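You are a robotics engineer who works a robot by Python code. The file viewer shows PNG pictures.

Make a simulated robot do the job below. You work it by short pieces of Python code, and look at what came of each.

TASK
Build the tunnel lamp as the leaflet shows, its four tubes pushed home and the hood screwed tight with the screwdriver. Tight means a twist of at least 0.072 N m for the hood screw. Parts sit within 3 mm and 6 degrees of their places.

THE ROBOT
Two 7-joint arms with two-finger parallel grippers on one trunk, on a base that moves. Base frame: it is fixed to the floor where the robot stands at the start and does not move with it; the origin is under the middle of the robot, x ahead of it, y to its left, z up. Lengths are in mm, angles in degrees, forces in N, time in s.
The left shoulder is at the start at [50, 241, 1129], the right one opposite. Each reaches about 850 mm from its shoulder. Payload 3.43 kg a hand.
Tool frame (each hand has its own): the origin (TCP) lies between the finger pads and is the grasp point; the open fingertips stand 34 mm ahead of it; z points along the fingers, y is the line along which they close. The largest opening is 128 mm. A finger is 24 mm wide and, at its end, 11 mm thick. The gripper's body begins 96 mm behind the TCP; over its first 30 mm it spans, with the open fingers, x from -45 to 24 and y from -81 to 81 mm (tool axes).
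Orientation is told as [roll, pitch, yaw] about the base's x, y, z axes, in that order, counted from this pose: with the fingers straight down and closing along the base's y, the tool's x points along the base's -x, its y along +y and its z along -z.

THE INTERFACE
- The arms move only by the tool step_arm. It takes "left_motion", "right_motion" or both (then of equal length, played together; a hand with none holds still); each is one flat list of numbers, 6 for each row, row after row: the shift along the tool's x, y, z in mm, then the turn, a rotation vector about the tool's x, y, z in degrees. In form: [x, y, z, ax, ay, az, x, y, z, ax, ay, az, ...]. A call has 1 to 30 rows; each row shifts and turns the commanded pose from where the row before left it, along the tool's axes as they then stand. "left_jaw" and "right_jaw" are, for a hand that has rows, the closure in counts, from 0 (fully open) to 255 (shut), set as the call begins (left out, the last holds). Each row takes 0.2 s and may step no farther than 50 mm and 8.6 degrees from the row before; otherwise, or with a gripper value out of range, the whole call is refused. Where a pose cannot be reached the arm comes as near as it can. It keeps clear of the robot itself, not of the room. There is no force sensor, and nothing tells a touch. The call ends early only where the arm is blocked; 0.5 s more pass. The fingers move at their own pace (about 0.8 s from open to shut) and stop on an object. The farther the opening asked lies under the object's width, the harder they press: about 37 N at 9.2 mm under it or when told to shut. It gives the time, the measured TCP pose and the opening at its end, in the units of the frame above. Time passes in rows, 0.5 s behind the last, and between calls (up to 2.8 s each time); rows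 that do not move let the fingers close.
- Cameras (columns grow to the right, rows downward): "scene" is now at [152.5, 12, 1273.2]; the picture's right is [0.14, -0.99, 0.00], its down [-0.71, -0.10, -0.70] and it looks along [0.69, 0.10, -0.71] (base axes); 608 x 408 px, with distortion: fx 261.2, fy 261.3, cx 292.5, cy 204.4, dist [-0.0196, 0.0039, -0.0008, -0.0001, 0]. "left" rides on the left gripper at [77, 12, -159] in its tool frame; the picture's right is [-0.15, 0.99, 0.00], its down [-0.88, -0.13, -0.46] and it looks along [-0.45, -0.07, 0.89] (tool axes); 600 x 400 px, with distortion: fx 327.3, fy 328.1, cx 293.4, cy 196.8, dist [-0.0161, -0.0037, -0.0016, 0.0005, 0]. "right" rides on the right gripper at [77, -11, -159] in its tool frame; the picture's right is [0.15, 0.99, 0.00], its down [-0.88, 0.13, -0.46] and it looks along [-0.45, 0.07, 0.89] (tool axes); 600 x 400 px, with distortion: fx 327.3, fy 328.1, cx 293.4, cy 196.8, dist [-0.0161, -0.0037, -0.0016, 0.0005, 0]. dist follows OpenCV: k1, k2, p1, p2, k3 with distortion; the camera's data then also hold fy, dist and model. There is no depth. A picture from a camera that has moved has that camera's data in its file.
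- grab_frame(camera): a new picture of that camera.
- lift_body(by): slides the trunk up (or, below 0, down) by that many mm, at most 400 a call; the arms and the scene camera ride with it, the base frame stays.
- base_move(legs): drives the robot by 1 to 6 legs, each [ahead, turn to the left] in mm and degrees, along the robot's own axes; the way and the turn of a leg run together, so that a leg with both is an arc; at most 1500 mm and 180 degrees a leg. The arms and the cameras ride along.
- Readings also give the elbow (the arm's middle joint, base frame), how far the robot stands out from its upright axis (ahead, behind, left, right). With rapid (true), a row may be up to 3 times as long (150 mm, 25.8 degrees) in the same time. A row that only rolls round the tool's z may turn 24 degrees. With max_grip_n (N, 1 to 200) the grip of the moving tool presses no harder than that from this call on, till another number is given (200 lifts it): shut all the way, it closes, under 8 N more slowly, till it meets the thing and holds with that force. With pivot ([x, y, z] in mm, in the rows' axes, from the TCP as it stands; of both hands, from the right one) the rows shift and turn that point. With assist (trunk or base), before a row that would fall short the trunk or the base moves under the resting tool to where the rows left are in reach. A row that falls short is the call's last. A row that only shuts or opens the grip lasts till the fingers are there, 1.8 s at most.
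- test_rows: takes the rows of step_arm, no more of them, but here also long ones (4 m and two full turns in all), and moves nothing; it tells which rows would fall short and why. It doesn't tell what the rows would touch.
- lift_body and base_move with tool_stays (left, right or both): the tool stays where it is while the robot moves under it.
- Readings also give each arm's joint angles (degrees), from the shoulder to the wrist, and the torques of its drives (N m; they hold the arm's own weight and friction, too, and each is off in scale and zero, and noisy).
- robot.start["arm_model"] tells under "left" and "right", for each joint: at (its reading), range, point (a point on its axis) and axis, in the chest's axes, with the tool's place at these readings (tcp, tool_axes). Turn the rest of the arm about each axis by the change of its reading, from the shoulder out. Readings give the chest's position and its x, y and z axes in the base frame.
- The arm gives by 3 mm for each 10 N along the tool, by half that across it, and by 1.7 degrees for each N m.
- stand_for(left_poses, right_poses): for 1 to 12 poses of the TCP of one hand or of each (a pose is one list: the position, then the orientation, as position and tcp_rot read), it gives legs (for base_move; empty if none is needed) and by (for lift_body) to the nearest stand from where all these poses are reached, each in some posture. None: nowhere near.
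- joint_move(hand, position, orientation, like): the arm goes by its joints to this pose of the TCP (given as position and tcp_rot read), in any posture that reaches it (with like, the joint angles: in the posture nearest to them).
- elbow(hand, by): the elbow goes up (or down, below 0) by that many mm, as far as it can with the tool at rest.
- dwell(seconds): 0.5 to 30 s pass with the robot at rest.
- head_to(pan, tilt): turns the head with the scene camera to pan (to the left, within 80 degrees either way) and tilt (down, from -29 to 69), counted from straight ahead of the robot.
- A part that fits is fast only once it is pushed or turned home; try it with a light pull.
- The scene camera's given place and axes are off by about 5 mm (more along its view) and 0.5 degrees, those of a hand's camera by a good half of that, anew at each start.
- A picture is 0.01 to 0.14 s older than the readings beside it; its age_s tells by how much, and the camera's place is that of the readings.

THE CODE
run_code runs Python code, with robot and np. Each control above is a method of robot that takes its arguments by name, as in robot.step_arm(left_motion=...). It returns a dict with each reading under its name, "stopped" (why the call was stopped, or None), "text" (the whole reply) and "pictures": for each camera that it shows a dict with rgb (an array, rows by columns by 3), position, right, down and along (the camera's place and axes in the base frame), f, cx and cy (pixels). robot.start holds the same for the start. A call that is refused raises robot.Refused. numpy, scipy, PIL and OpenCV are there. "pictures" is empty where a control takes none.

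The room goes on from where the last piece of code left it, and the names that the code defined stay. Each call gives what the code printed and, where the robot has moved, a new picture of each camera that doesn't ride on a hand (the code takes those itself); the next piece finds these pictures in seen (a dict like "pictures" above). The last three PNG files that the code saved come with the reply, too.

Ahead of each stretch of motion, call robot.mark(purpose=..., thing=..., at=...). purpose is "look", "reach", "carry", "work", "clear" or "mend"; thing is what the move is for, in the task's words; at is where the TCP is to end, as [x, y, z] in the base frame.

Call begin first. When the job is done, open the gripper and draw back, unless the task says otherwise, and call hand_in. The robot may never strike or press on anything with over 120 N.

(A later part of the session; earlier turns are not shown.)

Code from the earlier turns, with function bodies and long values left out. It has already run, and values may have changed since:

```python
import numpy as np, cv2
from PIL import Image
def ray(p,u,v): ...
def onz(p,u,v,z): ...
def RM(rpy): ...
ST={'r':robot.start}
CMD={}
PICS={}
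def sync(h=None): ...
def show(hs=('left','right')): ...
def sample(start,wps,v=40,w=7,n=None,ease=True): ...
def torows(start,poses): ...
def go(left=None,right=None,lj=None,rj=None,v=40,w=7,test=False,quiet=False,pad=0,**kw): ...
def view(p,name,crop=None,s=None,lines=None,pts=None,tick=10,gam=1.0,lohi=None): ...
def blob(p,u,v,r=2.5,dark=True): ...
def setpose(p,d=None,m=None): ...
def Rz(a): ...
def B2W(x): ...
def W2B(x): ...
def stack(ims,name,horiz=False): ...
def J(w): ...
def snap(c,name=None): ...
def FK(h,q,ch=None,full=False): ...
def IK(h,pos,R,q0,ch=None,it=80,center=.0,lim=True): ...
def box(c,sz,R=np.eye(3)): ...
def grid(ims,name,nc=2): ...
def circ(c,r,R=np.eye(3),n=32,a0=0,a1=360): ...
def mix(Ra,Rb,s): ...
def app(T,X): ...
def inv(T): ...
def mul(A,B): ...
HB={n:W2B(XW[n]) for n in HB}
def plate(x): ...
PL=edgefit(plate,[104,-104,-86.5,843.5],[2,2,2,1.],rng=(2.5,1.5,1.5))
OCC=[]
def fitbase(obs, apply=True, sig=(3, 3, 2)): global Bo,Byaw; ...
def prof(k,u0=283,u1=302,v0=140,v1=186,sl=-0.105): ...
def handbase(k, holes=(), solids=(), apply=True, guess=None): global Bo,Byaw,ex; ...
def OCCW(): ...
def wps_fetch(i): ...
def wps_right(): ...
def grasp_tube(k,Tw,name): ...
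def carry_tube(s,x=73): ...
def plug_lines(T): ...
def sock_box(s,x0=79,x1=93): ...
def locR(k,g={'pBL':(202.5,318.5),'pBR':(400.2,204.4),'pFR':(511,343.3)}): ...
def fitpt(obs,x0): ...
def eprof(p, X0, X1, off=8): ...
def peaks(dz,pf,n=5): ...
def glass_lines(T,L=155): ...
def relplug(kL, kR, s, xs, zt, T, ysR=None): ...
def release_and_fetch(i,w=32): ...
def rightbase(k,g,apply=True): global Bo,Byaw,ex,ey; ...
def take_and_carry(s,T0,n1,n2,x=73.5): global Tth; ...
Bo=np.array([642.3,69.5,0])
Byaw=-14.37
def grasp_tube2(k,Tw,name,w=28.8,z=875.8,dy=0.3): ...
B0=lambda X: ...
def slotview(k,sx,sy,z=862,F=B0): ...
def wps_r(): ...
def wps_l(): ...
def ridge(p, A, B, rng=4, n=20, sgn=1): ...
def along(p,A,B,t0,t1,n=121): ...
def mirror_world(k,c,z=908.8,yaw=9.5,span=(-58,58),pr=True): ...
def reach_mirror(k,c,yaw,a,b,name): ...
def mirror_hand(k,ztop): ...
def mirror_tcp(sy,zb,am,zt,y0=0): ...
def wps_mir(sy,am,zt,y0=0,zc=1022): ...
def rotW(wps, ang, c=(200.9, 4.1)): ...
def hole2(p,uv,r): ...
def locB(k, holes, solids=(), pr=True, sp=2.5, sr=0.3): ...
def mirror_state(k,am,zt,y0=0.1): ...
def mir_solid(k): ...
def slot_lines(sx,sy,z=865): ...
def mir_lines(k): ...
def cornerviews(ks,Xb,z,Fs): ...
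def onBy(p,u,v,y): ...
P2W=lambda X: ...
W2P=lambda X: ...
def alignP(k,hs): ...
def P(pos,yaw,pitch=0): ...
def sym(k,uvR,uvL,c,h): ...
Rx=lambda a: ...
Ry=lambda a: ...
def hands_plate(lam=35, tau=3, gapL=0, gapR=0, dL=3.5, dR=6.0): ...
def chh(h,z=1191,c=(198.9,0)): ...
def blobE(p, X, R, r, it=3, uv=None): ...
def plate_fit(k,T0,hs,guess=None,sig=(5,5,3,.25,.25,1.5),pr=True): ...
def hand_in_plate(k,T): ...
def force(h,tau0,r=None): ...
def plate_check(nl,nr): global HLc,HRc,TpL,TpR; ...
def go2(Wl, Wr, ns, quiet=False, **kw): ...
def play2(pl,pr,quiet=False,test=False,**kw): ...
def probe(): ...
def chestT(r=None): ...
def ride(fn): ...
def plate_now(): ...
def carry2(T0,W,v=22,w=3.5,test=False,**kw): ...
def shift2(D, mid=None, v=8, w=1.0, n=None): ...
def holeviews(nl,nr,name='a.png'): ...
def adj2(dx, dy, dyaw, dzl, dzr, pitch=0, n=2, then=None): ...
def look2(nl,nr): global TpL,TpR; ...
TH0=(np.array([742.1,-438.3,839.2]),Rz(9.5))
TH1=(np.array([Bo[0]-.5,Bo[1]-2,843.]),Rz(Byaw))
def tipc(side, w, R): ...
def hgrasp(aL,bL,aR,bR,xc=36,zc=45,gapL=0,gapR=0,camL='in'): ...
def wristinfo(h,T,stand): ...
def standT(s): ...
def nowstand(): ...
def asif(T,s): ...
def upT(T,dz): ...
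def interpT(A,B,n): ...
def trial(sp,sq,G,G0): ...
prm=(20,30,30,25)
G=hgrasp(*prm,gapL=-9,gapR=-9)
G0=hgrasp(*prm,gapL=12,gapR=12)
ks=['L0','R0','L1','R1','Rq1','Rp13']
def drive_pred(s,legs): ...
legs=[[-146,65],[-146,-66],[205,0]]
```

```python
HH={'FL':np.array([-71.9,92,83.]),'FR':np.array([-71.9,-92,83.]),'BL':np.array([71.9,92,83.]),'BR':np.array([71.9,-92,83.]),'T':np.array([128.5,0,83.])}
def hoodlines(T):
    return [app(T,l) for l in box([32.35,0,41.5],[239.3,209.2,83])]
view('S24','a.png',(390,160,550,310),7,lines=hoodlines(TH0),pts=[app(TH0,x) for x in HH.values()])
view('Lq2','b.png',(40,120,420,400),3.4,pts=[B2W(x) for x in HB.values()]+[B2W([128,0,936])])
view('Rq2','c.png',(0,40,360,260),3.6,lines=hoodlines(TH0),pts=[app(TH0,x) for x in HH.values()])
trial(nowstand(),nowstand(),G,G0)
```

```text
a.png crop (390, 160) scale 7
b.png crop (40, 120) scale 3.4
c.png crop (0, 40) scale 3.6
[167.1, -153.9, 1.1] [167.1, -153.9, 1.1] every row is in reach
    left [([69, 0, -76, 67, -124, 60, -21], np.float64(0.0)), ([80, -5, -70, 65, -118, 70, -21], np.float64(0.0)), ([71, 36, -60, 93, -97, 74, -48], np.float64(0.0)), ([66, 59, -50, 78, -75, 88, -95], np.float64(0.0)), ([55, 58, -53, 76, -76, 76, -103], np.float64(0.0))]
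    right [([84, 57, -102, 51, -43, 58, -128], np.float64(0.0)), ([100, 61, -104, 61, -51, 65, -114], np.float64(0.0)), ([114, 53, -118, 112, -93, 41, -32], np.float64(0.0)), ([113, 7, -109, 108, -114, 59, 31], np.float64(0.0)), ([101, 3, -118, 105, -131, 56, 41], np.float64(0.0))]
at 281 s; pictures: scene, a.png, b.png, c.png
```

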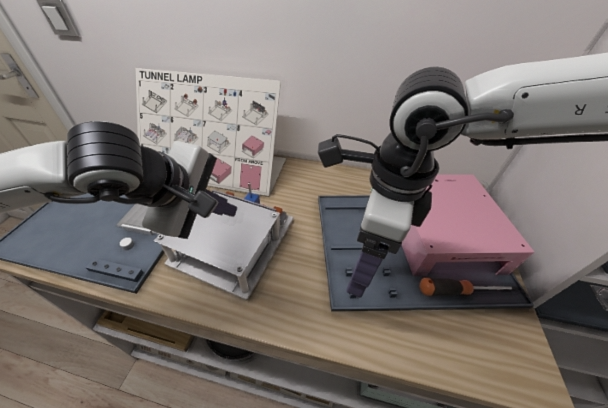

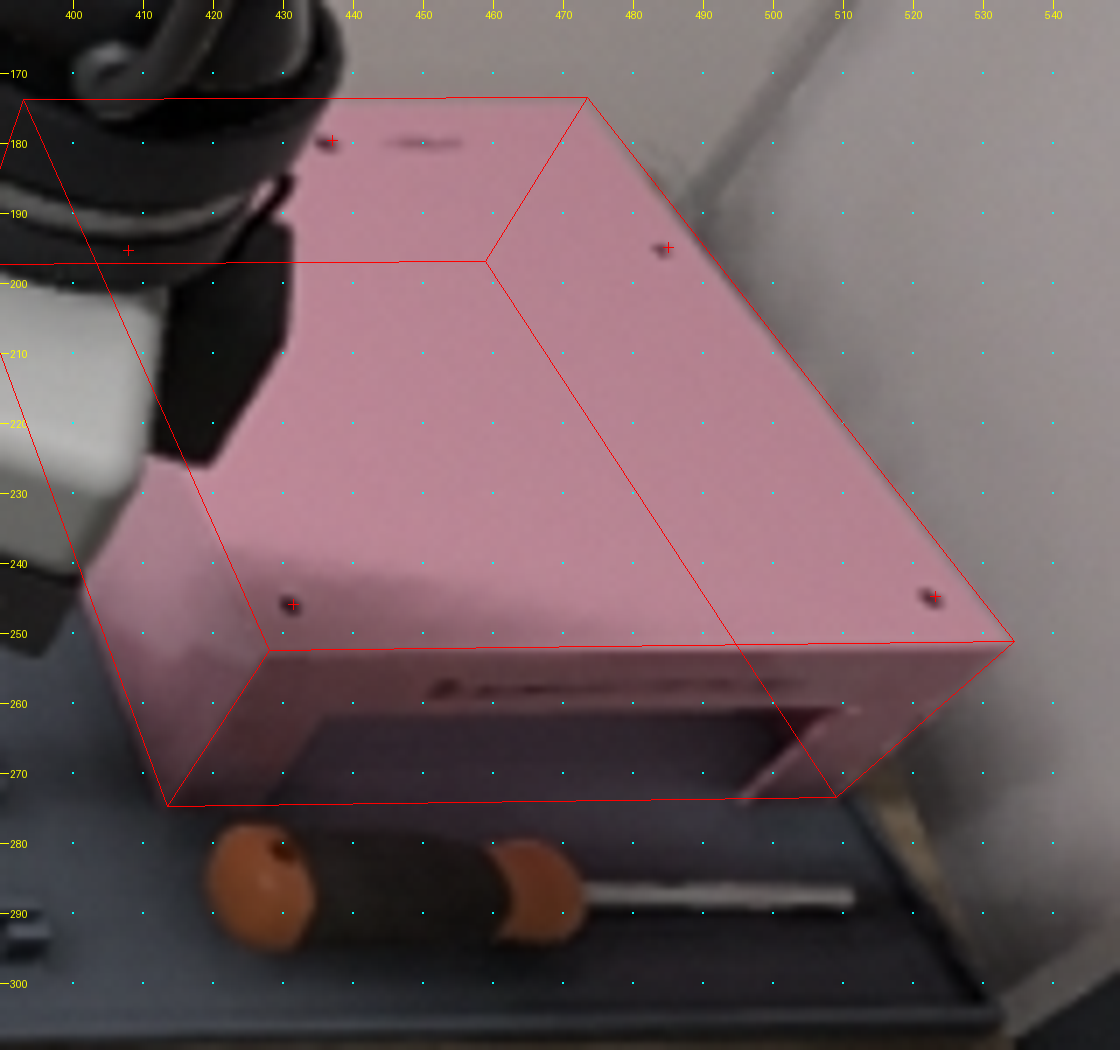

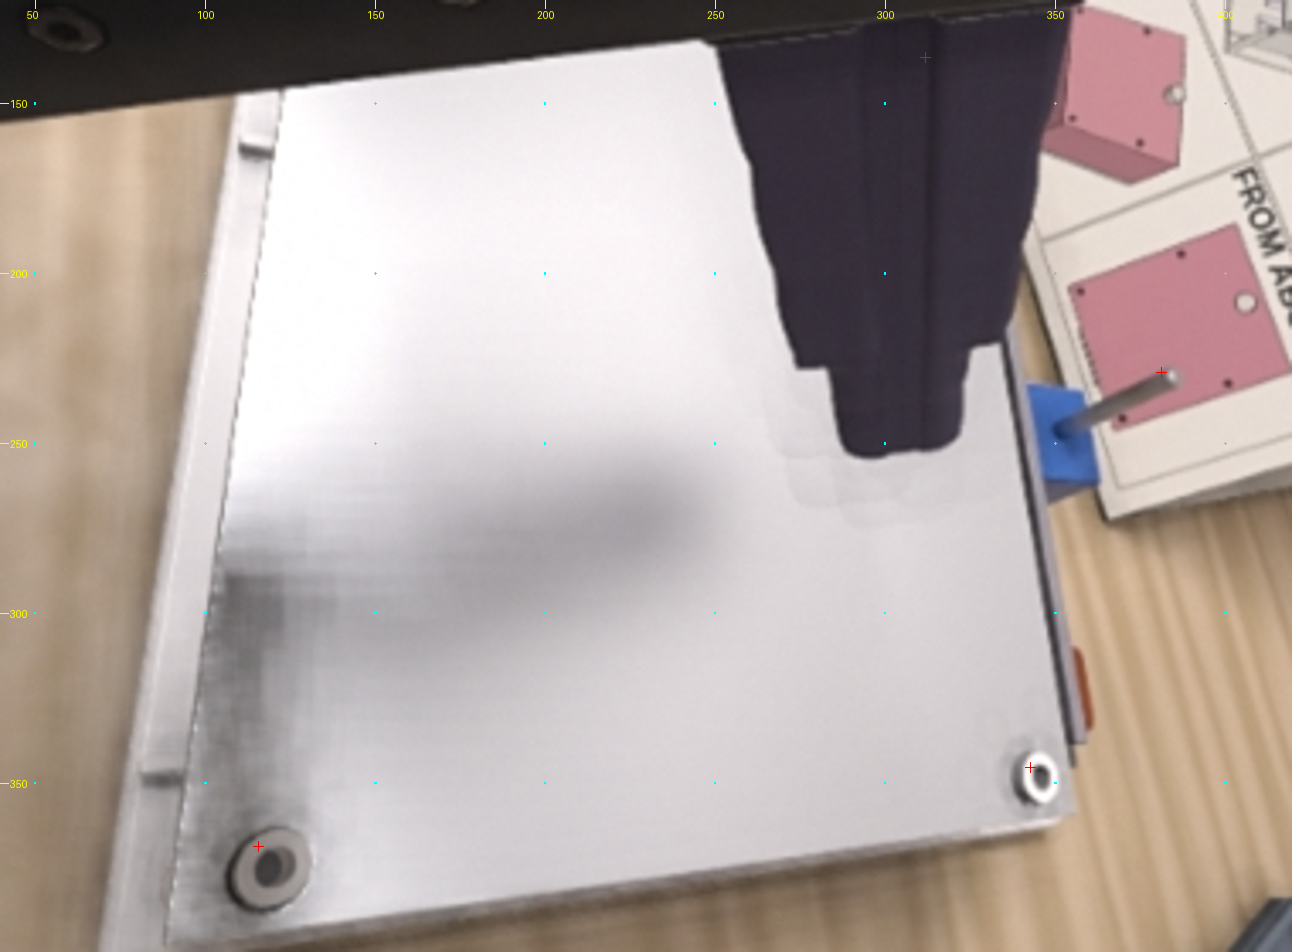

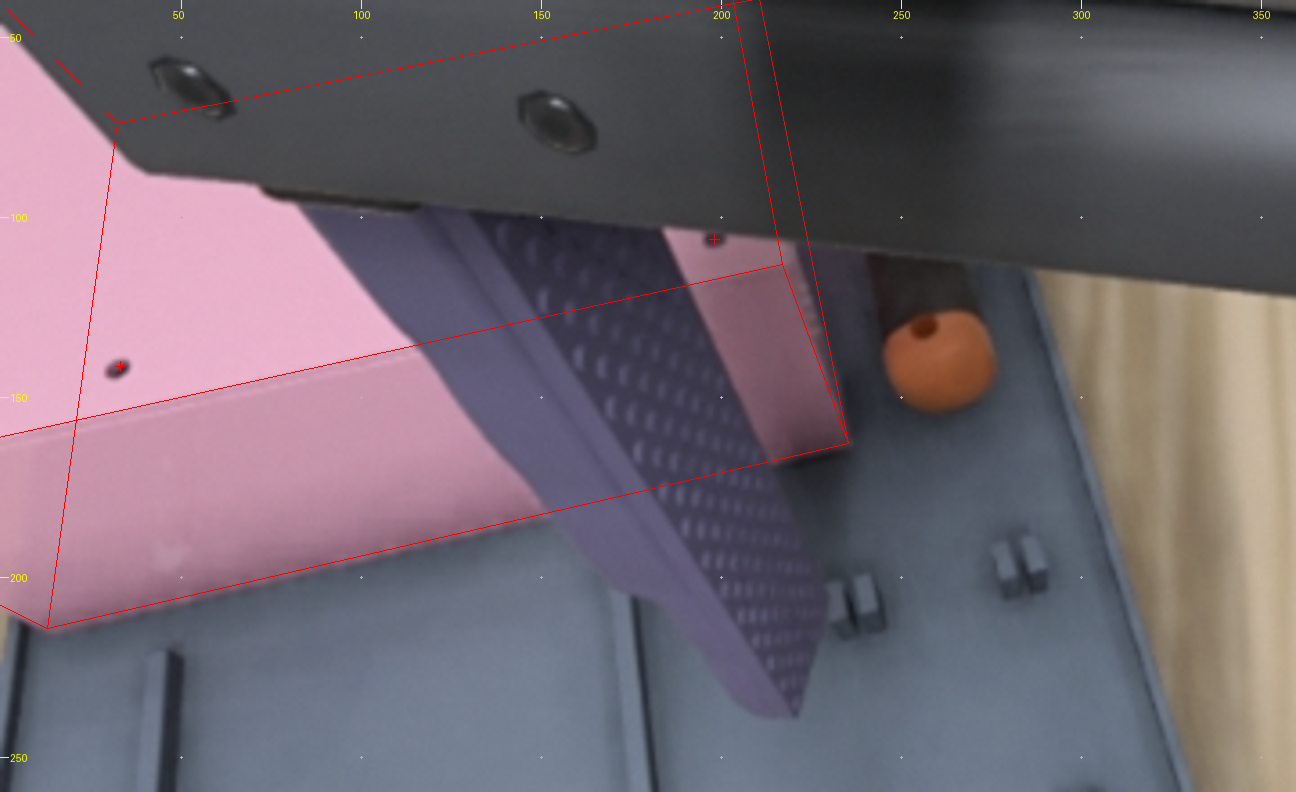

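```python
OBS={'Lq1':{'pFL':(143.7,318),'pBL':(348.3,311.8)},'Rq1':{'pFR':(394.9,324.8),'pBR':(182.3,291.3)},'Lq2':{'pFR':(118.6,375),'pBR':(345.4,348)}}
for k,d in OBS.items():
    p=PICS[k]; setpose(p)
    for n in d:
        X=B2W(HB[n]); r=2.4*p['f']/np.linalg.norm(X-p['position']); d[n]=np.array(blob(p,*d[n],r=r+.3)); print(k,n,d[n].round(2),W2B(onz(p,*d[n],924.1)).round(2))
print(PL)
a=view('Lq2',None,(100,355,140,395),12); b=view('Lq2',None,(325,328,365,368),12); c=view('Lq2',None,(345,215,395,265),9.6); stack([a,b,c],'a.png',True)
```

```text
Lq1 pFL [144.59 316.51] [-72.22  89.66 924.1 ]
Lq1 pBL [348.1  311.41] [ 70.9   89.96 924.1 ]
Rq1 pFR [394.88 324.83] [-72.16 -95.03 924.1 ]
Rq1 pBR [182.17 291.54] [ 72.74 -93.66 924.1 ]
Lq2 pFR [118.53 374.54] [-70.44 -94.57 924.1 ]
Lq2 pBR [345.73 347.62] [ 74.51 -93.68 924.1 ]
[ 104.58 -104.58  -87.32  840.66]
at 281 s; pictures: a.png
```

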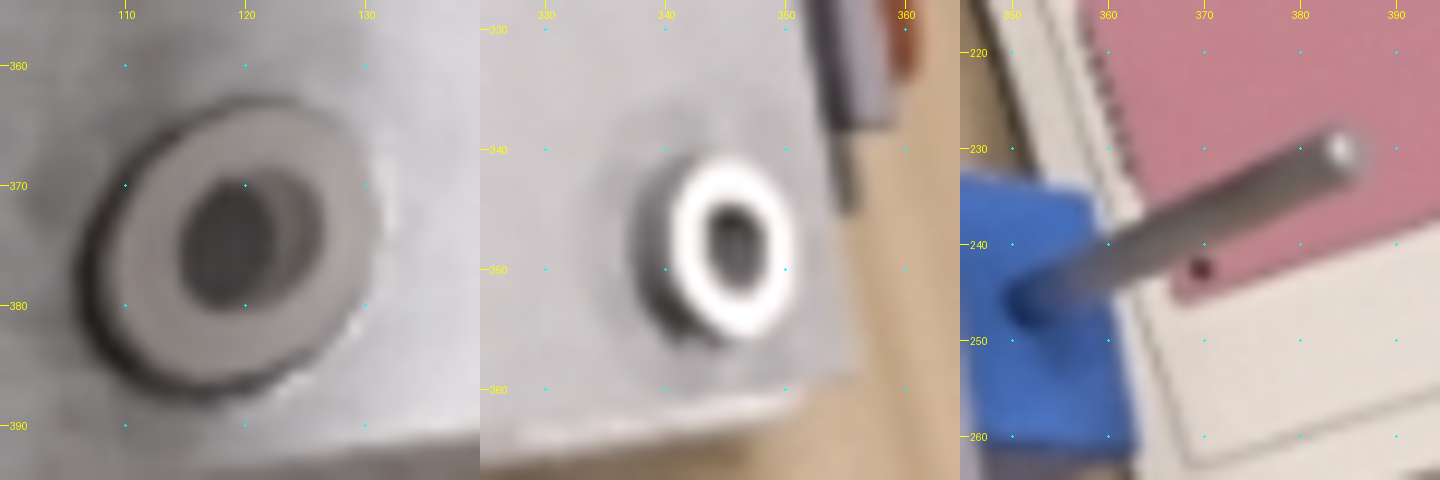

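```python
Bo=Bo+Rz(Byaw)@[1.3,-2.2,0]; Byaw+=.25; ex=Rz(Byaw)@[1.,0,0]; ey=Rz(Byaw)@[0,1.,0]; OCC[:]=OCCW()
TH1=(np.array([Bo[0],Bo[1],840.7]),Rz(Byaw))
G=hgrasp(*prm,zc=47); G0=hgrasp(*prm,zc=47,gapL=12,gapR=12); G1=hgrasp(*prm,zc=47,gapL=18,gapR=18)
Wl=[mul(upT(TH0,75),hgrasp(*prm,zc=47,gapL=40)['left']),mul(upT(TH0,30),G1['left']),mul(TH0,G0['left'])+(15,)]
Wr=[mul(upT(TH0,100),hgrasp(*prm,zc=47,gapR=5)['right']),mul(upT(TH0,55),G1['right']),mul(TH0,G0['right'])+(20,)]
print([np.round(w[0]) for w in Wl],[np.round(w[0]) for w in Wr])
# lowest fingertip height of the right hand while it is over the hood
for T in sample(CMD['right'],Wr):
    t=app(mul(inv(TH0),T),[[12,-45,34],[12,45,34]]); print(np.round(t).tolist(),end=' ')
r=go(left=Wl,right=Wr,test=True)
```

```text
[array([ 742., -265.,  982.]), array([ 746., -287.,  937.]), array([ 747., -293.,  907.])] [array([ 788., -566., 1007.]), array([ 790., -579.,  962.]), array([ 789., -573.,  907.])]
[[-157.0, 257.0, 118.0], [-74.0, 223.0, 120.0]] [[-136.0, 213.0, 120.0], [-52.0, 182.0, 125.0]] [[-117.0, 171.0, 122.0], [-32.0, 143.0, 130.0]] [[-98.0, 133.0, 124.0], [-13.0, 107.0, 135.0]] [[-82.0, 97.0, 125.0], [4.0, 74.0, 139.0]] [[-66.0, 63.0, 125.0], [20.0, 44.0, 143.0]] [[-53.0, 33.0, 126.0], [33.0, 16.0, 147.0]] [[-40.0, 5.0, 126.0], [45.0, -9.0, 150.0]] [[-30.0, -20.0, 125.0], [55.0, -32.0, 153.0]] [[-21.0, -43.0, 125.0], [63.0, -52.0, 156.0]] [[-14.0, -63.0, 125.0], [69.0, -70.0, 159.0]] [[-8.0, -81.0, 124.0], [73.0, -85.0, 162.0]] [[-4.0, -96.0, 123.0], [76.0, -98.0, 165.0]] [[-2.0, -109.0, 123.0], [76.0, -109.0, 168.0]] [[-2.0, -119.0, 94.0], [76.0, -119.0, 139.0]] [[-2.0, -121.0, 67.0], [76.0, -121.0, 112.0]] [[-2.0, -121.0, 48.0], [76.0, -121.0, 93.0]] [[-2.0, -119.0, 33.0], [76.0, -119.0, 78.0]] [[-2.0, -117.0,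 25.0], [76.0, -117.0, 70.0]] [[-2.0, -115.0, 23.0], [76.0, -115.0, 68.0]] 20 every row is in reach
at 281 s; pictures: scene
```

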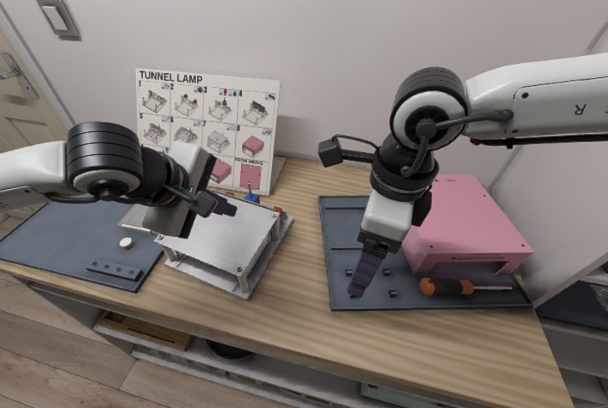

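```python
Wr=[mul(upT(TH0,100),hgrasp(*prm,zc=47,gapR=10)['right']),mul(upT(TH0,55),G1['right'])+(28,),mul(TH0,G0['right'])+(20,)]
robot.mark(purpose='reach',thing='hood',at=Wr[-1][0].tolist())
r=go(left=Wl,right=Wr,rj=J(60))
snap('scene','S25'); snap('left','Lq3'); snap('right','Rq3')
pts=[app(TH0,x) for x in HH.values()]
view('Lq3','a.png',s=2,lines=hoodlines(TH0),pts=pts); view('Rq3','b.png',s=2,lines=hoodlines(TH0),pts=pts)
```

```text
STOPPED stopped in row 11 (right hand): the arm was blocked; the commanded pose is now the measured one
clock: 284.5
left_position: [719.3, -174.0, 988.1]
left_tcp_rot: [-28.1, 18.1, 82.6]
left_grip_width: 0.0
left_joint angles: [75.6, 18.7, -73.0, 94.5, -121.1, 75.3, -21.5]
left_joint torques: [12.54, 0.19, 6.85, 2.53, -0.25, -0.53, 0.1]
left_elbow: [500.6, 176.6, 1121.6]
right_position: [746.2, -469.9, 1008.2]
right_tcp_rot: [17.9, 16.7, -81.1]
right_grip_width: 60.5
right_joint angles: [105.1, 58.9, -106.4, 82.2, -70.0, 66.3, -75.7]
right_joint torques: [14.03, -2.23, 6.93, 0.49, 0.17, -0.32, -0.06]
right_elbow: [400.9, -645.1, 1230.9]
left joints allow a turn about the tool's z of: [160.0, -230.0]
right joints allow a turn about the tool's z of: [260.0, -90.0]
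trunk travel left (down, up): [-363.0, 38.0]
robot x, y, heading: [167.4, -154.0, 1.2]
stands out: [621.0, 280.0, 386.0, 560.0]
chest position: [167.9, -153.5, 1192.0]
chest axes: [[0.9998, 0.0215, 0.0002], [-0.0215, 0.9998, -0.0002], [-0.0002, 0.0002, 1.0]]
head pan, tilt: [8.3, 45.5]
stopped in row 11 (right hand): the arm was blocked; the commanded pose is now the measured one
left pos [ 719.3 -174.   988.1] rot [-28.1  18.1  82.6] w 0.0 | meas-cmd [-27.37 119.03  81.24] [ 9.5  -5.66 -3.63] 
   q [75.6, 18.7, -73.0, 94.5, -121.1, 75.3, -21.5] tau [12.54, 0.19, 6.85, 2.53, -0.25, -0.53, 0.1]
right pos [ 746.2 -469.9 1008.2] rot [ 17.9  16.7 -81.1] w 60.5 | meas-cmd [-42.86 103.02 101.38] [-8.32 12.   -8.88] 
   q [105.1, 58.9, -106.4, 82.2, -70.0, 66.3, -75.7] tau [14.03, -2.23, 6.93, 0.49, 0.17, -0.32, -0.06]
t 284.5 stopped stopped in row 11 (right hand): the arm was blocked; the commanded pose is now the measured one chest [167.9, -153.5, 1192.0]
a.png crop (0, 0) scale 2
b.png crop (0, 0) scale 2
at 285 s; pictures: scene, a.png, b.png
```

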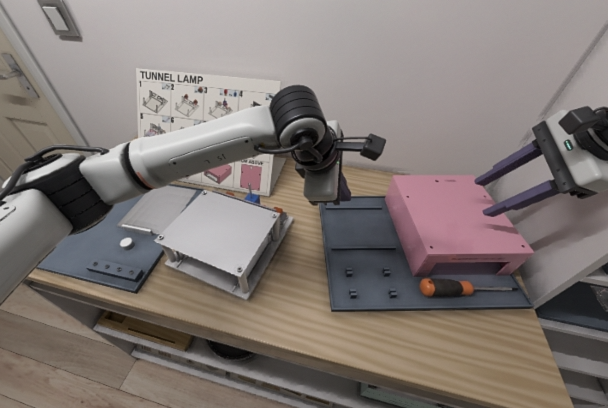

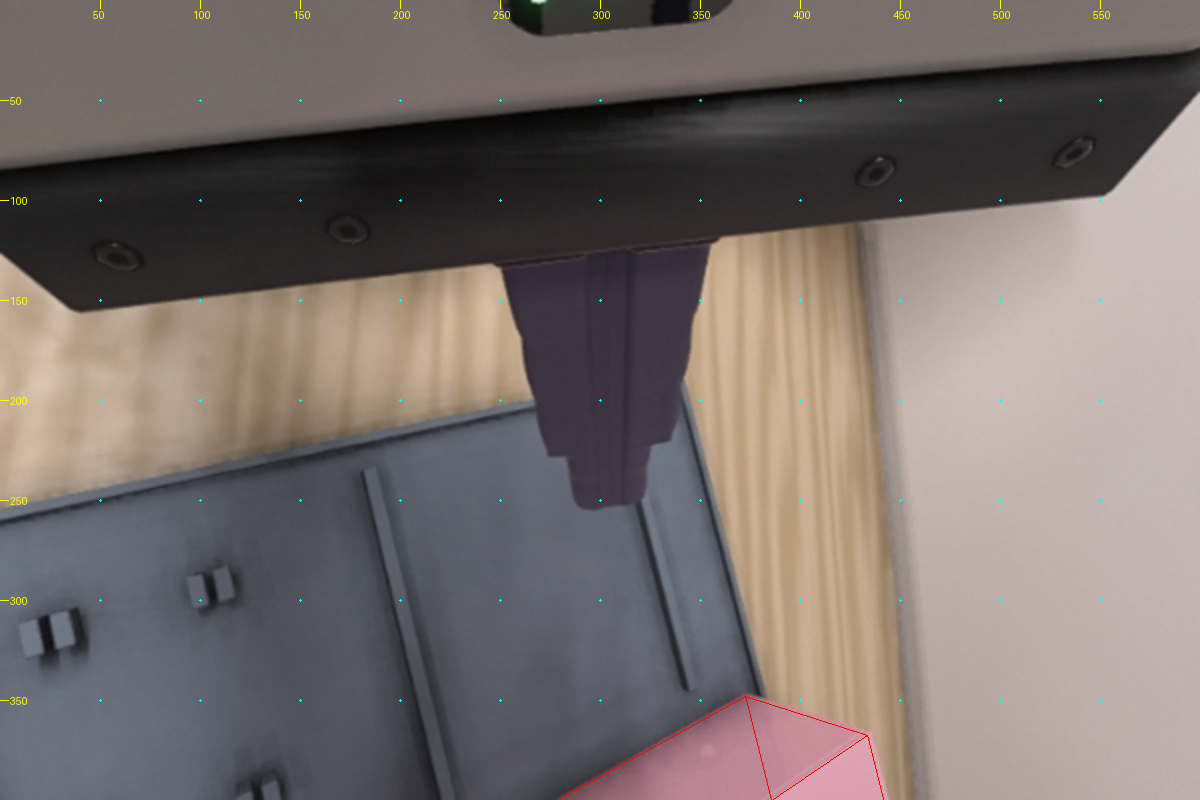

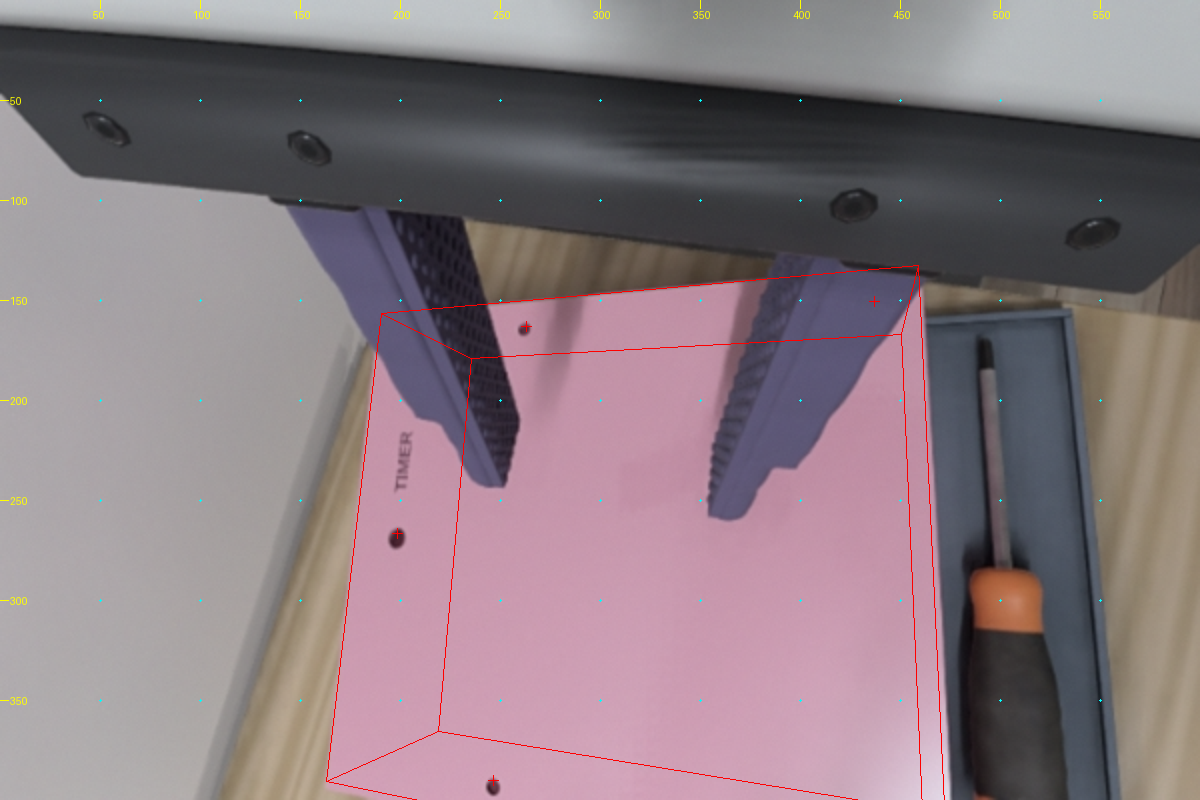

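```python
r=ST['r']; p,Q,P_,A_=FK('right',r['right_joint angles'],None,True); print(np.round(P_),np.round(p-236*Q[:,2]))
st=(np.array([571.4,-215.3,989.9]),RM([0,1.8,-103.9]))
S_=sample(st,Wr,n=21)
q=[114.9, 25.3, -111.4, 108.9, -71.5, 71.9, 1.7]
for i,T in enumerate(S_):
    q,e,m=IK('right',T[0],T[1],q); p,Q,P_,A_=FK('right',q,None,True); print(i+1,np.round(T[0]),'wrist',np.round(T[0]-236*T[1][:,2]),'elbow',np.round(P_[3]),np.round(q))
view('S24','a.png',(440,0,608,408),2.5); view('S25','b.png',(440,0,608,408),2.5); view('R2b','c.png',(400,100,600,400),3)
```

```text
[[ 222. -329. 1192.]
 [ 223. -393. 1192.]
 [ 271. -472. 1205.]
 [ 400. -645. 1233.]
 [ 496. -626. 1232.]
 [ 684. -545. 1224.]
 [ 698. -528. 1174.]] [ 684. -545. 1224.]
1 [ 584. -235.  992.] wrist [ 578. -245. 1227.] elbow [ 484. -521. 1302.] [ 115.   29. -112.  109.  -73.   72.   -2.]
2 [ 612. -278.  995.] wrist [ 597. -295. 1230.] elbow [ 466. -558. 1294.] [ 115.   36. -113.  109.  -75.   71.  -11.]
3 [ 637. -318.  997.] wrist [ 614. -342. 1231.] elbow [ 448. -587. 1284.] [ 115.   43. -114.  107.  -77.   71.  -21.]
4 [ 661. -355. 1000.] wrist [ 630. -387. 1232.] elbow [ 432. -609. 1274.] [ 114.   48. -114.  104.  -77.   70.  -31.]
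5 [ 683. -389. 1002.] wrist [ 644. -429. 1231.] elbow [ 418. -624. 1265.] [ 113.   52. -114.  100.  -77.   69.  -41.]
6 [ 703. -421. 1003.] wrist [ 657. -468. 1230.] elbow [ 408. -635. 1256.] [ 112.   56. -113.   95.  -76.   68.  -51.]
7 [ 721. -450. 1004.] wrist [ 668. -505. 1228.] elbow [ 401. -642. 1248.] [ 110.   58. -112.   90.  -74.   67.  -60.]
8 [ 737. -476. 1005.] wrist [ 678. -539. 1225.] elbow [ 397. -646. 1241.] [ 109.   59. -111.   84.  -71.   66.  -70.]
9 [ 751. -499. 1006.] wrist [ 686. -570. 1221.] elbow [ 396. -648. 1235.] [ 107.   60. -110.   79.  -68.   66.  -78.]
10 [ 763. -519. 1006.] wrist [ 692. -599. 1217.] elbow [ 396. -649. 1229.] [ 105.   60. -108.   74.  -65.   65.  -87.]
11 [ 773. -536. 1007.] wrist [ 697. -624. 1212.] elbow [ 397. -649. 1224.] [ 102.   60. -106.   68.  -61.   65.  -95.]
12 [ 780. -550. 1007.] wrist [ 700. -647. 1206.] elbow [ 399. -648. 1218.] [ 100.   60. -104.   63.  -58.   66. -103.]
13 [ 785. -561. 1007.] wrist [ 701. -666. 1200.] elbow [ 401. -647. 1212.] [  98.   60. -103.   59.  -55.   67. -110.]
14 [ 788. -569. 1007.] wrist [ 700. -683. 1194.] elbow [ 402. -647. 1207.] [  96.   60. -101.   56.  -51.   67. -116.]
15 [ 789. -575.  998.] wrist [ 700. -691. 1184.] elbow [ 404. -646. 1202.] [  94.   59. -100.   54.  -50.   67. -119.]
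16 [ 790. -578.  972.] wrist [ 701. -694. 1157.] elbow [ 407. -644. 1192.] [  91.   59. -100.   52.  -48.   65. -122.]
17 [ 790. -579.  952.] wrist [ 701. -695. 1137.] elbow [ 409. -642. 1184.] [  88.   58. -100.   51.  -47.   64. -124.]
18 [ 790. -578.  936.] wrist [ 701. -694. 1121.] elbow [ 410. -641. 1177.] [  86.   58. -100.   50.  -46.   62. -126.]
19 [ 790. -577.  921.] wrist [ 701. -693. 1106.] elbow [ 412. -639. 1171.] [  84.   57. -100.   50.  -46.   61. -127.]
20 [ 789. -574.  911.] wrist [ 700. -690. 1096.] elbow [ 413. -638. 1167.] [  83.   57. -100.   50.  -45.   60. -128.]
21 [ 789. -573.  907.] wrist [ 700. -689. 1092.] elbow [ 413. -638. 1165.] [  83.   57. -100.   50.  -45.   59. -128.]
a.png crop (440, 0) scale 2.5
b.png crop (440, 0) scale 2.5
c.png crop (400, 100) scale 3
at 285 s; pictures: a.png, b.png, c.png
```

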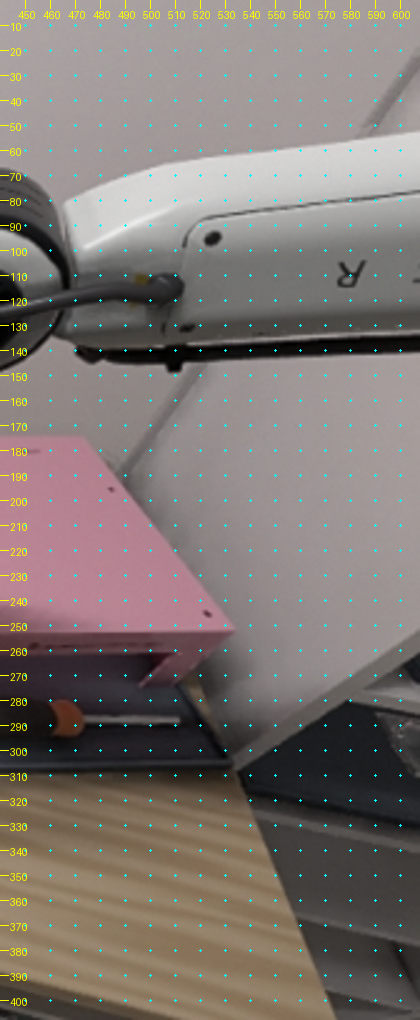

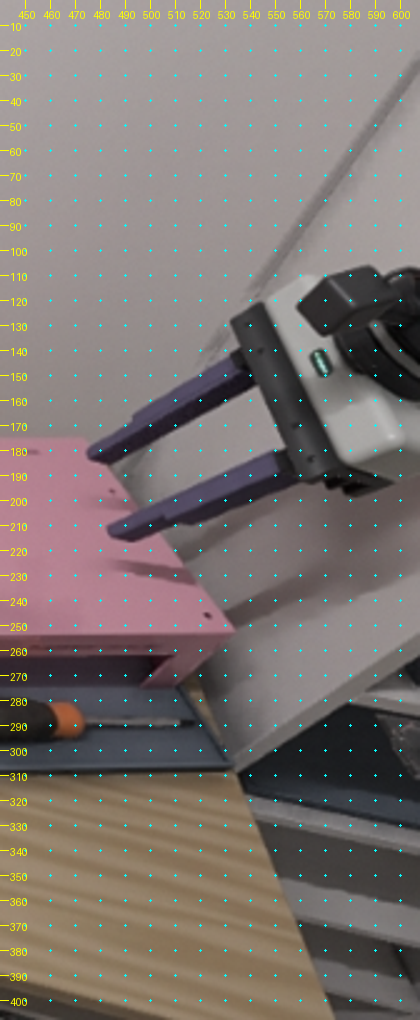

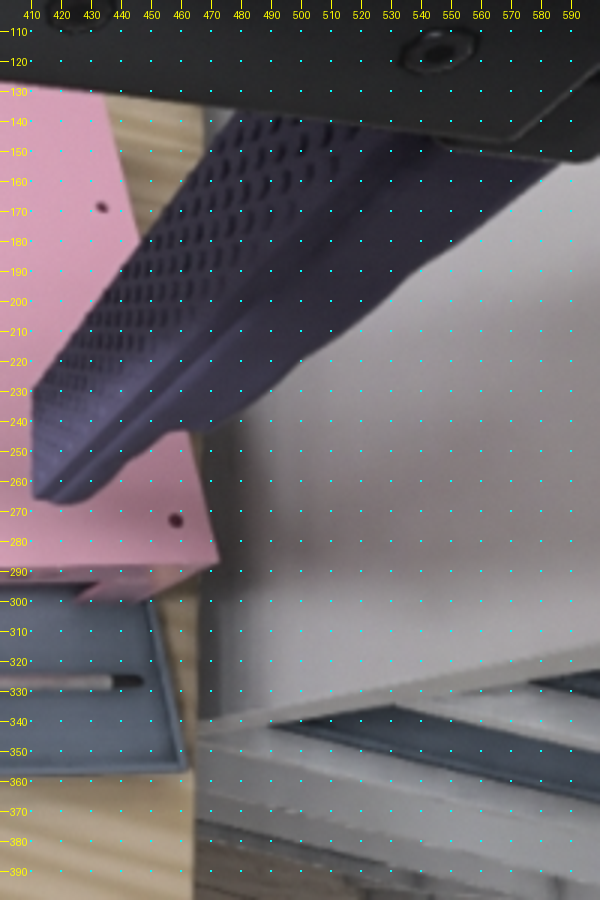

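```python
def az(k,u,v):
    o,r=ray(PICS[k],u,v); return o[:2],r[:2]/np.linalg.norm(r[:2])
def inter(L):
    A=np.zeros((2,2));b=np.zeros(2)
    for o,r in L:
        M=np.eye(2)-np.outer(r,r); A+=M;b+=M@o
    return np.linalg.solve(A,b)
for k,u,v in [('S24',536,304),('S24',606,252),('R2b',468,339),('R2b',598,314),('S24',490,190),('S25',604,27)]:
    o,r=az(k,u,v); print(k,o.round(),np.degrees(np.arctan2(r[1],r[0])).round(1))
print('front',inter([az('S24',536,304),az('S24',606,252),az('R2b',468,339),az('R2b',598,314)]))
view('S0','a.png',(480,150,608,408),4); view('S22','b.png',(500,100,608,300),4); view('Rp11','c.png',(0,0,150,200),4)
```

```text
S24 [ 318. -137.] -56.8
S24 [ 318. -137.] -56.2
R2b [ 561. -380.] -72.0
R2b [ 561. -380.] -72.2
S24 [ 318. -137.] -36.9
S25 [ 318. -136.] -36.6
front [ 639.61 -622.14]
a.png crop (480, 150) scale 4
b.png crop (500, 100) scale 4
c.png crop (0, 0) scale 4
at 285 s; pictures: a.png, b.png, c.png
```

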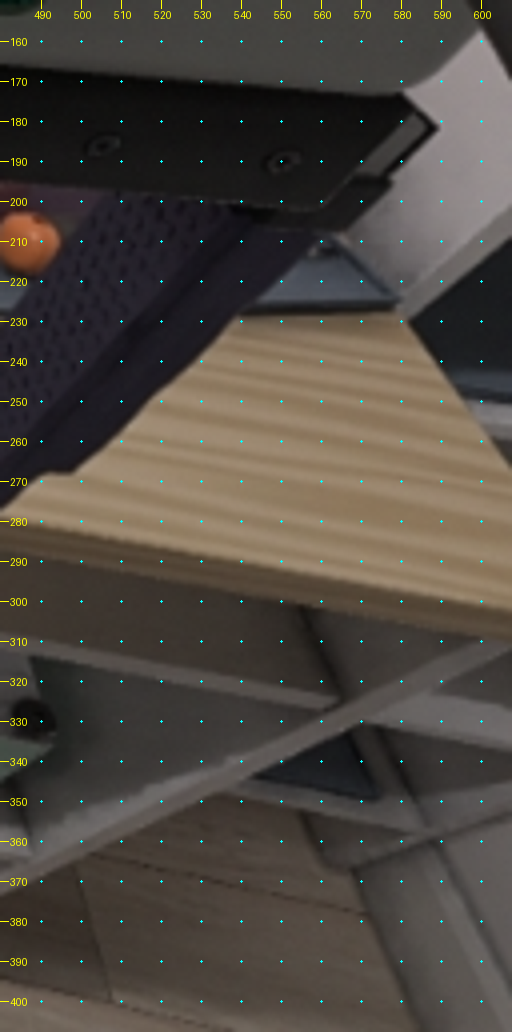

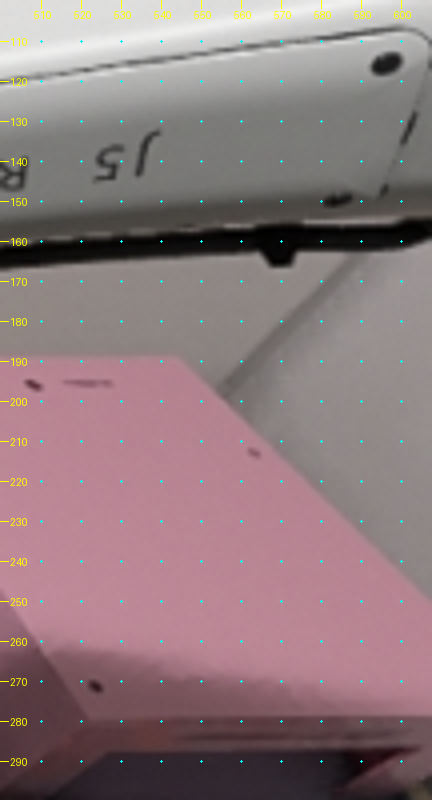

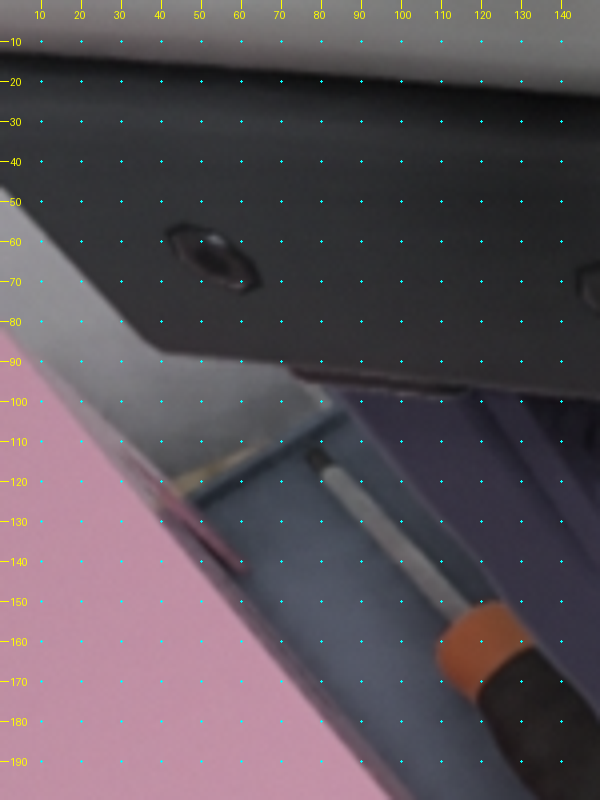

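```python
sync()
L=[az('S24',536,302),az('S24',606,250),az('R2b',468,338.5),az('R2b',598,313.5),az('S0',582,224),az('S0',606,207)]
c=inter(L); print('front',c,[round(float(np.cross(r,c-o)),1) for o,r in L])
L2=[az('S24',490,190),az('S25',604,27),az('S22',560,194),az('S22',588,166)]; print('rear',inter(L2))
PAN=[np.array([[c[0],c[1],z] for z in (700,836,1000,1200,1400)])]
r=ST['r']; ims=[]
for k,h,crop in (('S25','left',(230,60,400,220)),('S22','right',(290,90,450,310))):
    s=PICS[k]['st']; ch=(np.array(s['chest position']),np.array(s['chest axes']).T); p,Q,P_,A_=FK(h,s[h+'_joint angles'],ch,True)
    w=p-236*Q[:,2]; a=A_[5]; f=A_[4]
    ln=[np.array([w-50*a,w+50*a]),circ(w+40*a,45,np.array([f,np.cross(a,f),a]).T),(circ(w-40*a,45,np.array([f,np.cross(a,f),a]).T),(0,255,0))]+[(app((p,Q),l),(0,0,255)) for l in box([-10.5,0,-111],[69,162,30])]
    ims.append(view(k,None,crop,4.5,lines=ln))
stack(ims,'a.png',True)
view('S25','b.png',(440,80,608,330),4,lines=PAN)
```

```text
front [ 640.86 -623.05] [1.3, -5.1, -0.2, 0.8, -0.4, 3.6]
rear [ 975.53 -627.45]
b.png crop (440, 80) scale 4
at 285 s; pictures: a.png, b.png
```

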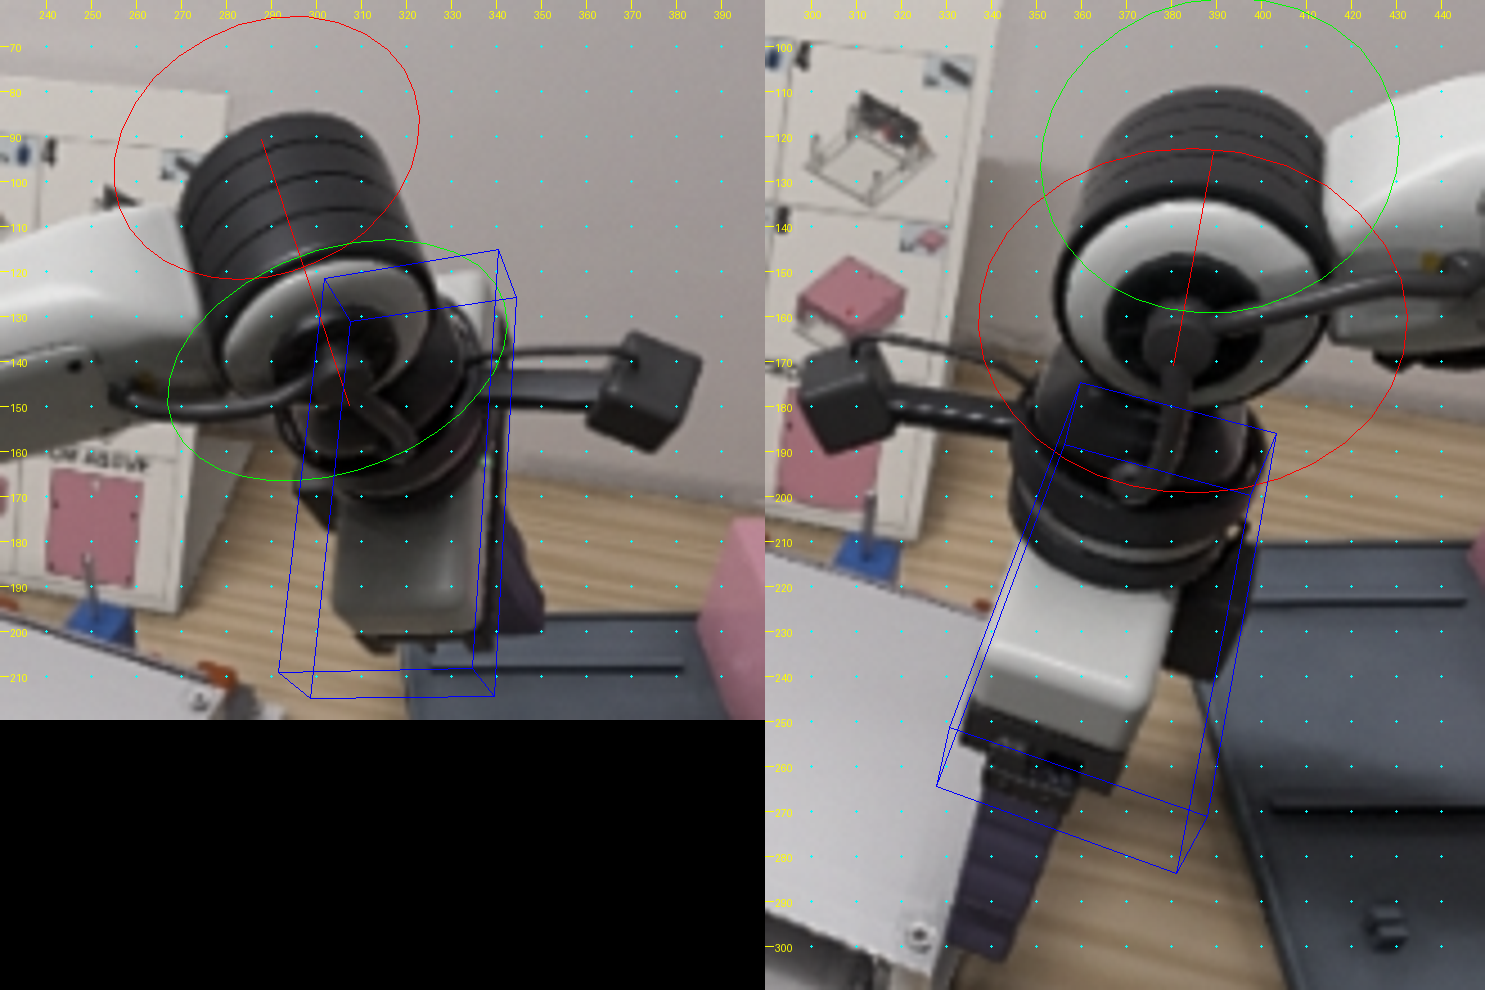

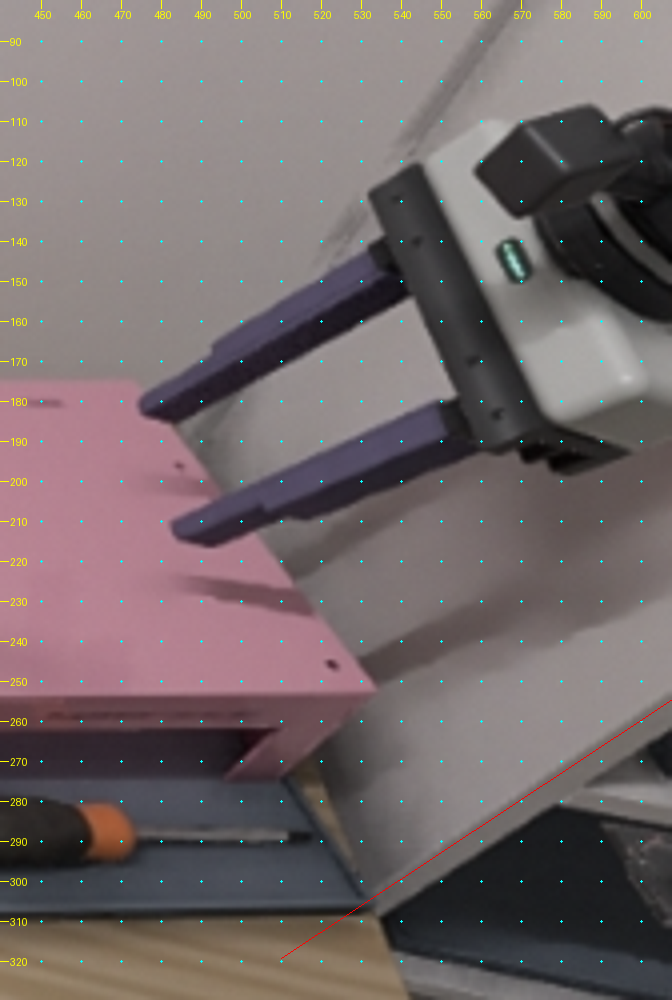

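```python
def swivel(h,q,T,dz,ch=None):
    q=np.array(q,float); z0=FK(h,q,ch,True)[2][3][2]
    for k in range(200):
        p,Q,P_,A_=FK(h,q,ch,True); e=z0+dz-P_[3][2]
        if abs(e)<1: break
        Jm=np.r_[np.cross(A_,p-P_).T,200*A_.T]; n=np.linalg.svd(Jm)[2][-1]
        g=(FK(h,q+n*.5,ch,True)[2][3][2]-P_[3][2])/.5
        if abs(g)<.15: break
        q=IK(h,T[0],T[1],q+n*np.clip(e/g,-2,2),ch)[0]
    return q
PA=np.array([642.,-614]); PB=np.array([1000.,-641]); PC=np.array([610.,-1100])
def d2seg(p,a,b):
    t=np.clip((p-a)@(b-a)/((b-a)@(b-a)),0,1); return np.linalg.norm(p-a-t*(b-a))
def dpanel(p):
    p=np.array(p)[:2]; d=min(d2seg(p,PA,PB),d2seg(p,PA,PC))
    ins=np.cross(PB-PA,p-PA)<0 and np.cross(PC-PA,p-PA)>0
    return -d if ins else d
def clear_r(q,ch=None):
    p,Q,P_,A_=FK('right',q,ch,True); w=p-236*Q[:,2]
    fa=min(dpanel(P_[3]+(w-P_[3])*t)-(62-24*min(1,t*2.5)) for t in np.linspace(0,1,21))
    body=min([dpanel(app((p,Q),[x,y,z])) for x in (-24,24) for y in (-81,81) for z in (-96,-150)]+[dpanel(app((p,Q),[-47,y,z])) for y in (-35,35) for z in (-96,-170)]+[dpanel(app((p,Q),[77,-11,-165]))-22])
    return round(fa),round(dpanel(w)-45),round(body)
print('at the bump',[clear_r(q) for q in ([107,60,-110,79,-68,66,-78],[105,60,-108,74,-65,65,-87])],'now',clear_r(ST['r']['right_joint angles']))
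def hg2(gapL=0,gapR=0,bR=0,zL=68,zR=56,aR=12,xc=38):
    return {'left':hgrasp(20,30,aR,bR,xc=xc,zc=zL,gapL=gapL)['left'],'right':hgrasp(20,30,aR,bR,xc=xc,zc=zR,gapR=gapR)['right']}
G=hg2(-9,-9); G0=hg2(10,10,-3); G1=hg2(25,16,-8)
for dz in (80,120,150):
    q=swivel('right',ST['r']['right_joint angles'],CMD['right'],dz); print(dz,np.round(q),np.round(FK('right',q,None,True)[2][3]))
    Wr=[mul(upT(TH0,62),G1['right']),mul(TH0,G0['right']),mul(TH0,G['right'])]+[mul(T,G['right']) for T in (upT(TH0,40),(TH0[0]+[-10,70,112],TH0[1]),upT(TH1,112),TH1)]
    a=CMD['right']
    for W in Wr:
        cl=[]
        for T in interpT(a,W,10): q,e,m=IK('right',T[0],T[1],q); cl.append(clear_r(q))
        a=W; print('   ',np.round(W[0]),np.round(q),round(e,1),'elbow',np.round(FK('right',q,None,True)[2][3]),np.min(cl,0))
```

```text
at the bump [(-8, -1, 18), (-28, -23, -2)] now (13, 27, 46)
80 [ 129.   48. -146.   82.  -44.   51.  -87.] [ 406. -614. 1313.]
    [ 794. -560.  987.] [ 120.   37. -147.   64.  -60.   59.  -85.] 0.0 elbow [ 455. -567. 1304.] [19 28 20]
    [ 794. -556.  925.] [ 111.   39. -144.   61.  -56.   54.  -90.] 0.0 elbow [ 465. -573. 1267.] [16 24 15]
    [ 791. -539.  925.] [ 111.   39. -142.   62.  -55.   54.  -91.] 0.0 elbow [ 464. -574. 1266.] [17 25 16]
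    [ 791. -539.  965.] [ 115.   39. -142.   63.  -54.   59.  -91.] 0.0 elbow [ 457. -576. 1284.] [19 29 24]
    [ 781. -469. 1037.] [ 125.   35. -142.   70.  -54.   64.  -80.] 0.0 elbow [ 449. -555. 1331.] [24 36 30]
    [ 648.  -45. 1038.] [ 130.  -19. -131.   68.  -41.   64.  -11.] 0.0 elbow [ 448. -273. 1369.] [102 141 136]
    [648. -45. 926.] [ 119.  -23. -137.   70.  -48.   53.   -5.] 0.0 elbow [ 473. -255. 1315.] [331 537 520]
120 [ 129.   48. -147.   82.  -43.   51.  -88.] [ 406. -612. 1315.]
    [ 794. -560.  987.] [ 120.   37. -147.   64.  -60.   59.  -85.] 0.0 elbow [ 455. -566. 1304.] [19 28 20]
    [ 794. -556.  925.] [ 111.   39. -144.   61.  -56.   54.  -90.] 0.0 elbow [ 465. -573. 1267.] [16 24 15]
    [ 791. -539.  925.] [ 111.   39. -143.   62.  -55.   54.  -91.] 0.0 elbow [ 465. -574. 1266.] [17 25 16]
    [ 791. -539.  965.] [ 116.   39. -142.   63.  -54.   59.  -91.] 0.0 elbow [ 457. -576. 1284.] [19 29 24]
    [ 781. -469. 1037.] [ 125.   35. -142.   70.  -54.   64.  -80.] 0.0 elbow [ 449. -555. 1331.] [24 36 30]
    [ 648.  -45. 1038.] [ 130.  -19. -131.   68.  -41.   64.  -11.] 0.0 elbow [ 448. -272. 1369.] [102 141 136]
    [648. -45. 926.] [ 119.  -23. -137.   70.  -48.   53.   -5.] 0.0 elbow [ 473. -255. 1315.] [331 537 520]
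150 [ 129.   48. -147.   82.  -43.   51.  -88.] [ 406. -612. 1315.]
    [ 794. -560.  987.] [ 120.   37. -147.   64.  -60.   59.  -85.] 0.0 elbow [ 455. -566. 1304.] [19 28 20]
    [ 794. -556.  925.] [ 111.   39. -144.   61.  -56.   54.  -90.] 0.0 elbow [ 465. -573. 1267.] [16 24 15]
    [ 791. -539.  925.] [ 111.   39. -143.   62.  -55.   54.  -91.] 0.0 elbow [ 465. -574. 1266.] [17 25 16]
    [ 791. -539.  965.] [ 116.   39. -142.   63.  -54.   59.  -91.] 0.0 elbow [ 457. -576. 1284.] [19 29 24]
    [ 781. -469. 1037.] [ 125.   35. -142.   70.  -54.   64.  -80.] 0.0 elbow [ 449. -555. 1331.] [24 36 30]
    [ 648.  -45. 1038.] [ 130.  -19. -131.   68.  -41.   64.  -11.] 0.0 elbow [ 448. -272. 1369.] [102 141 136]
    [648. -45. 926.] [ 119.  -23. -137.   70.  -48.   53.   -5.] 0.0 elbow [ 473. -255. 1315.] [331 537 520]
at 285 s; pictures: none, as the robot has not moved
```

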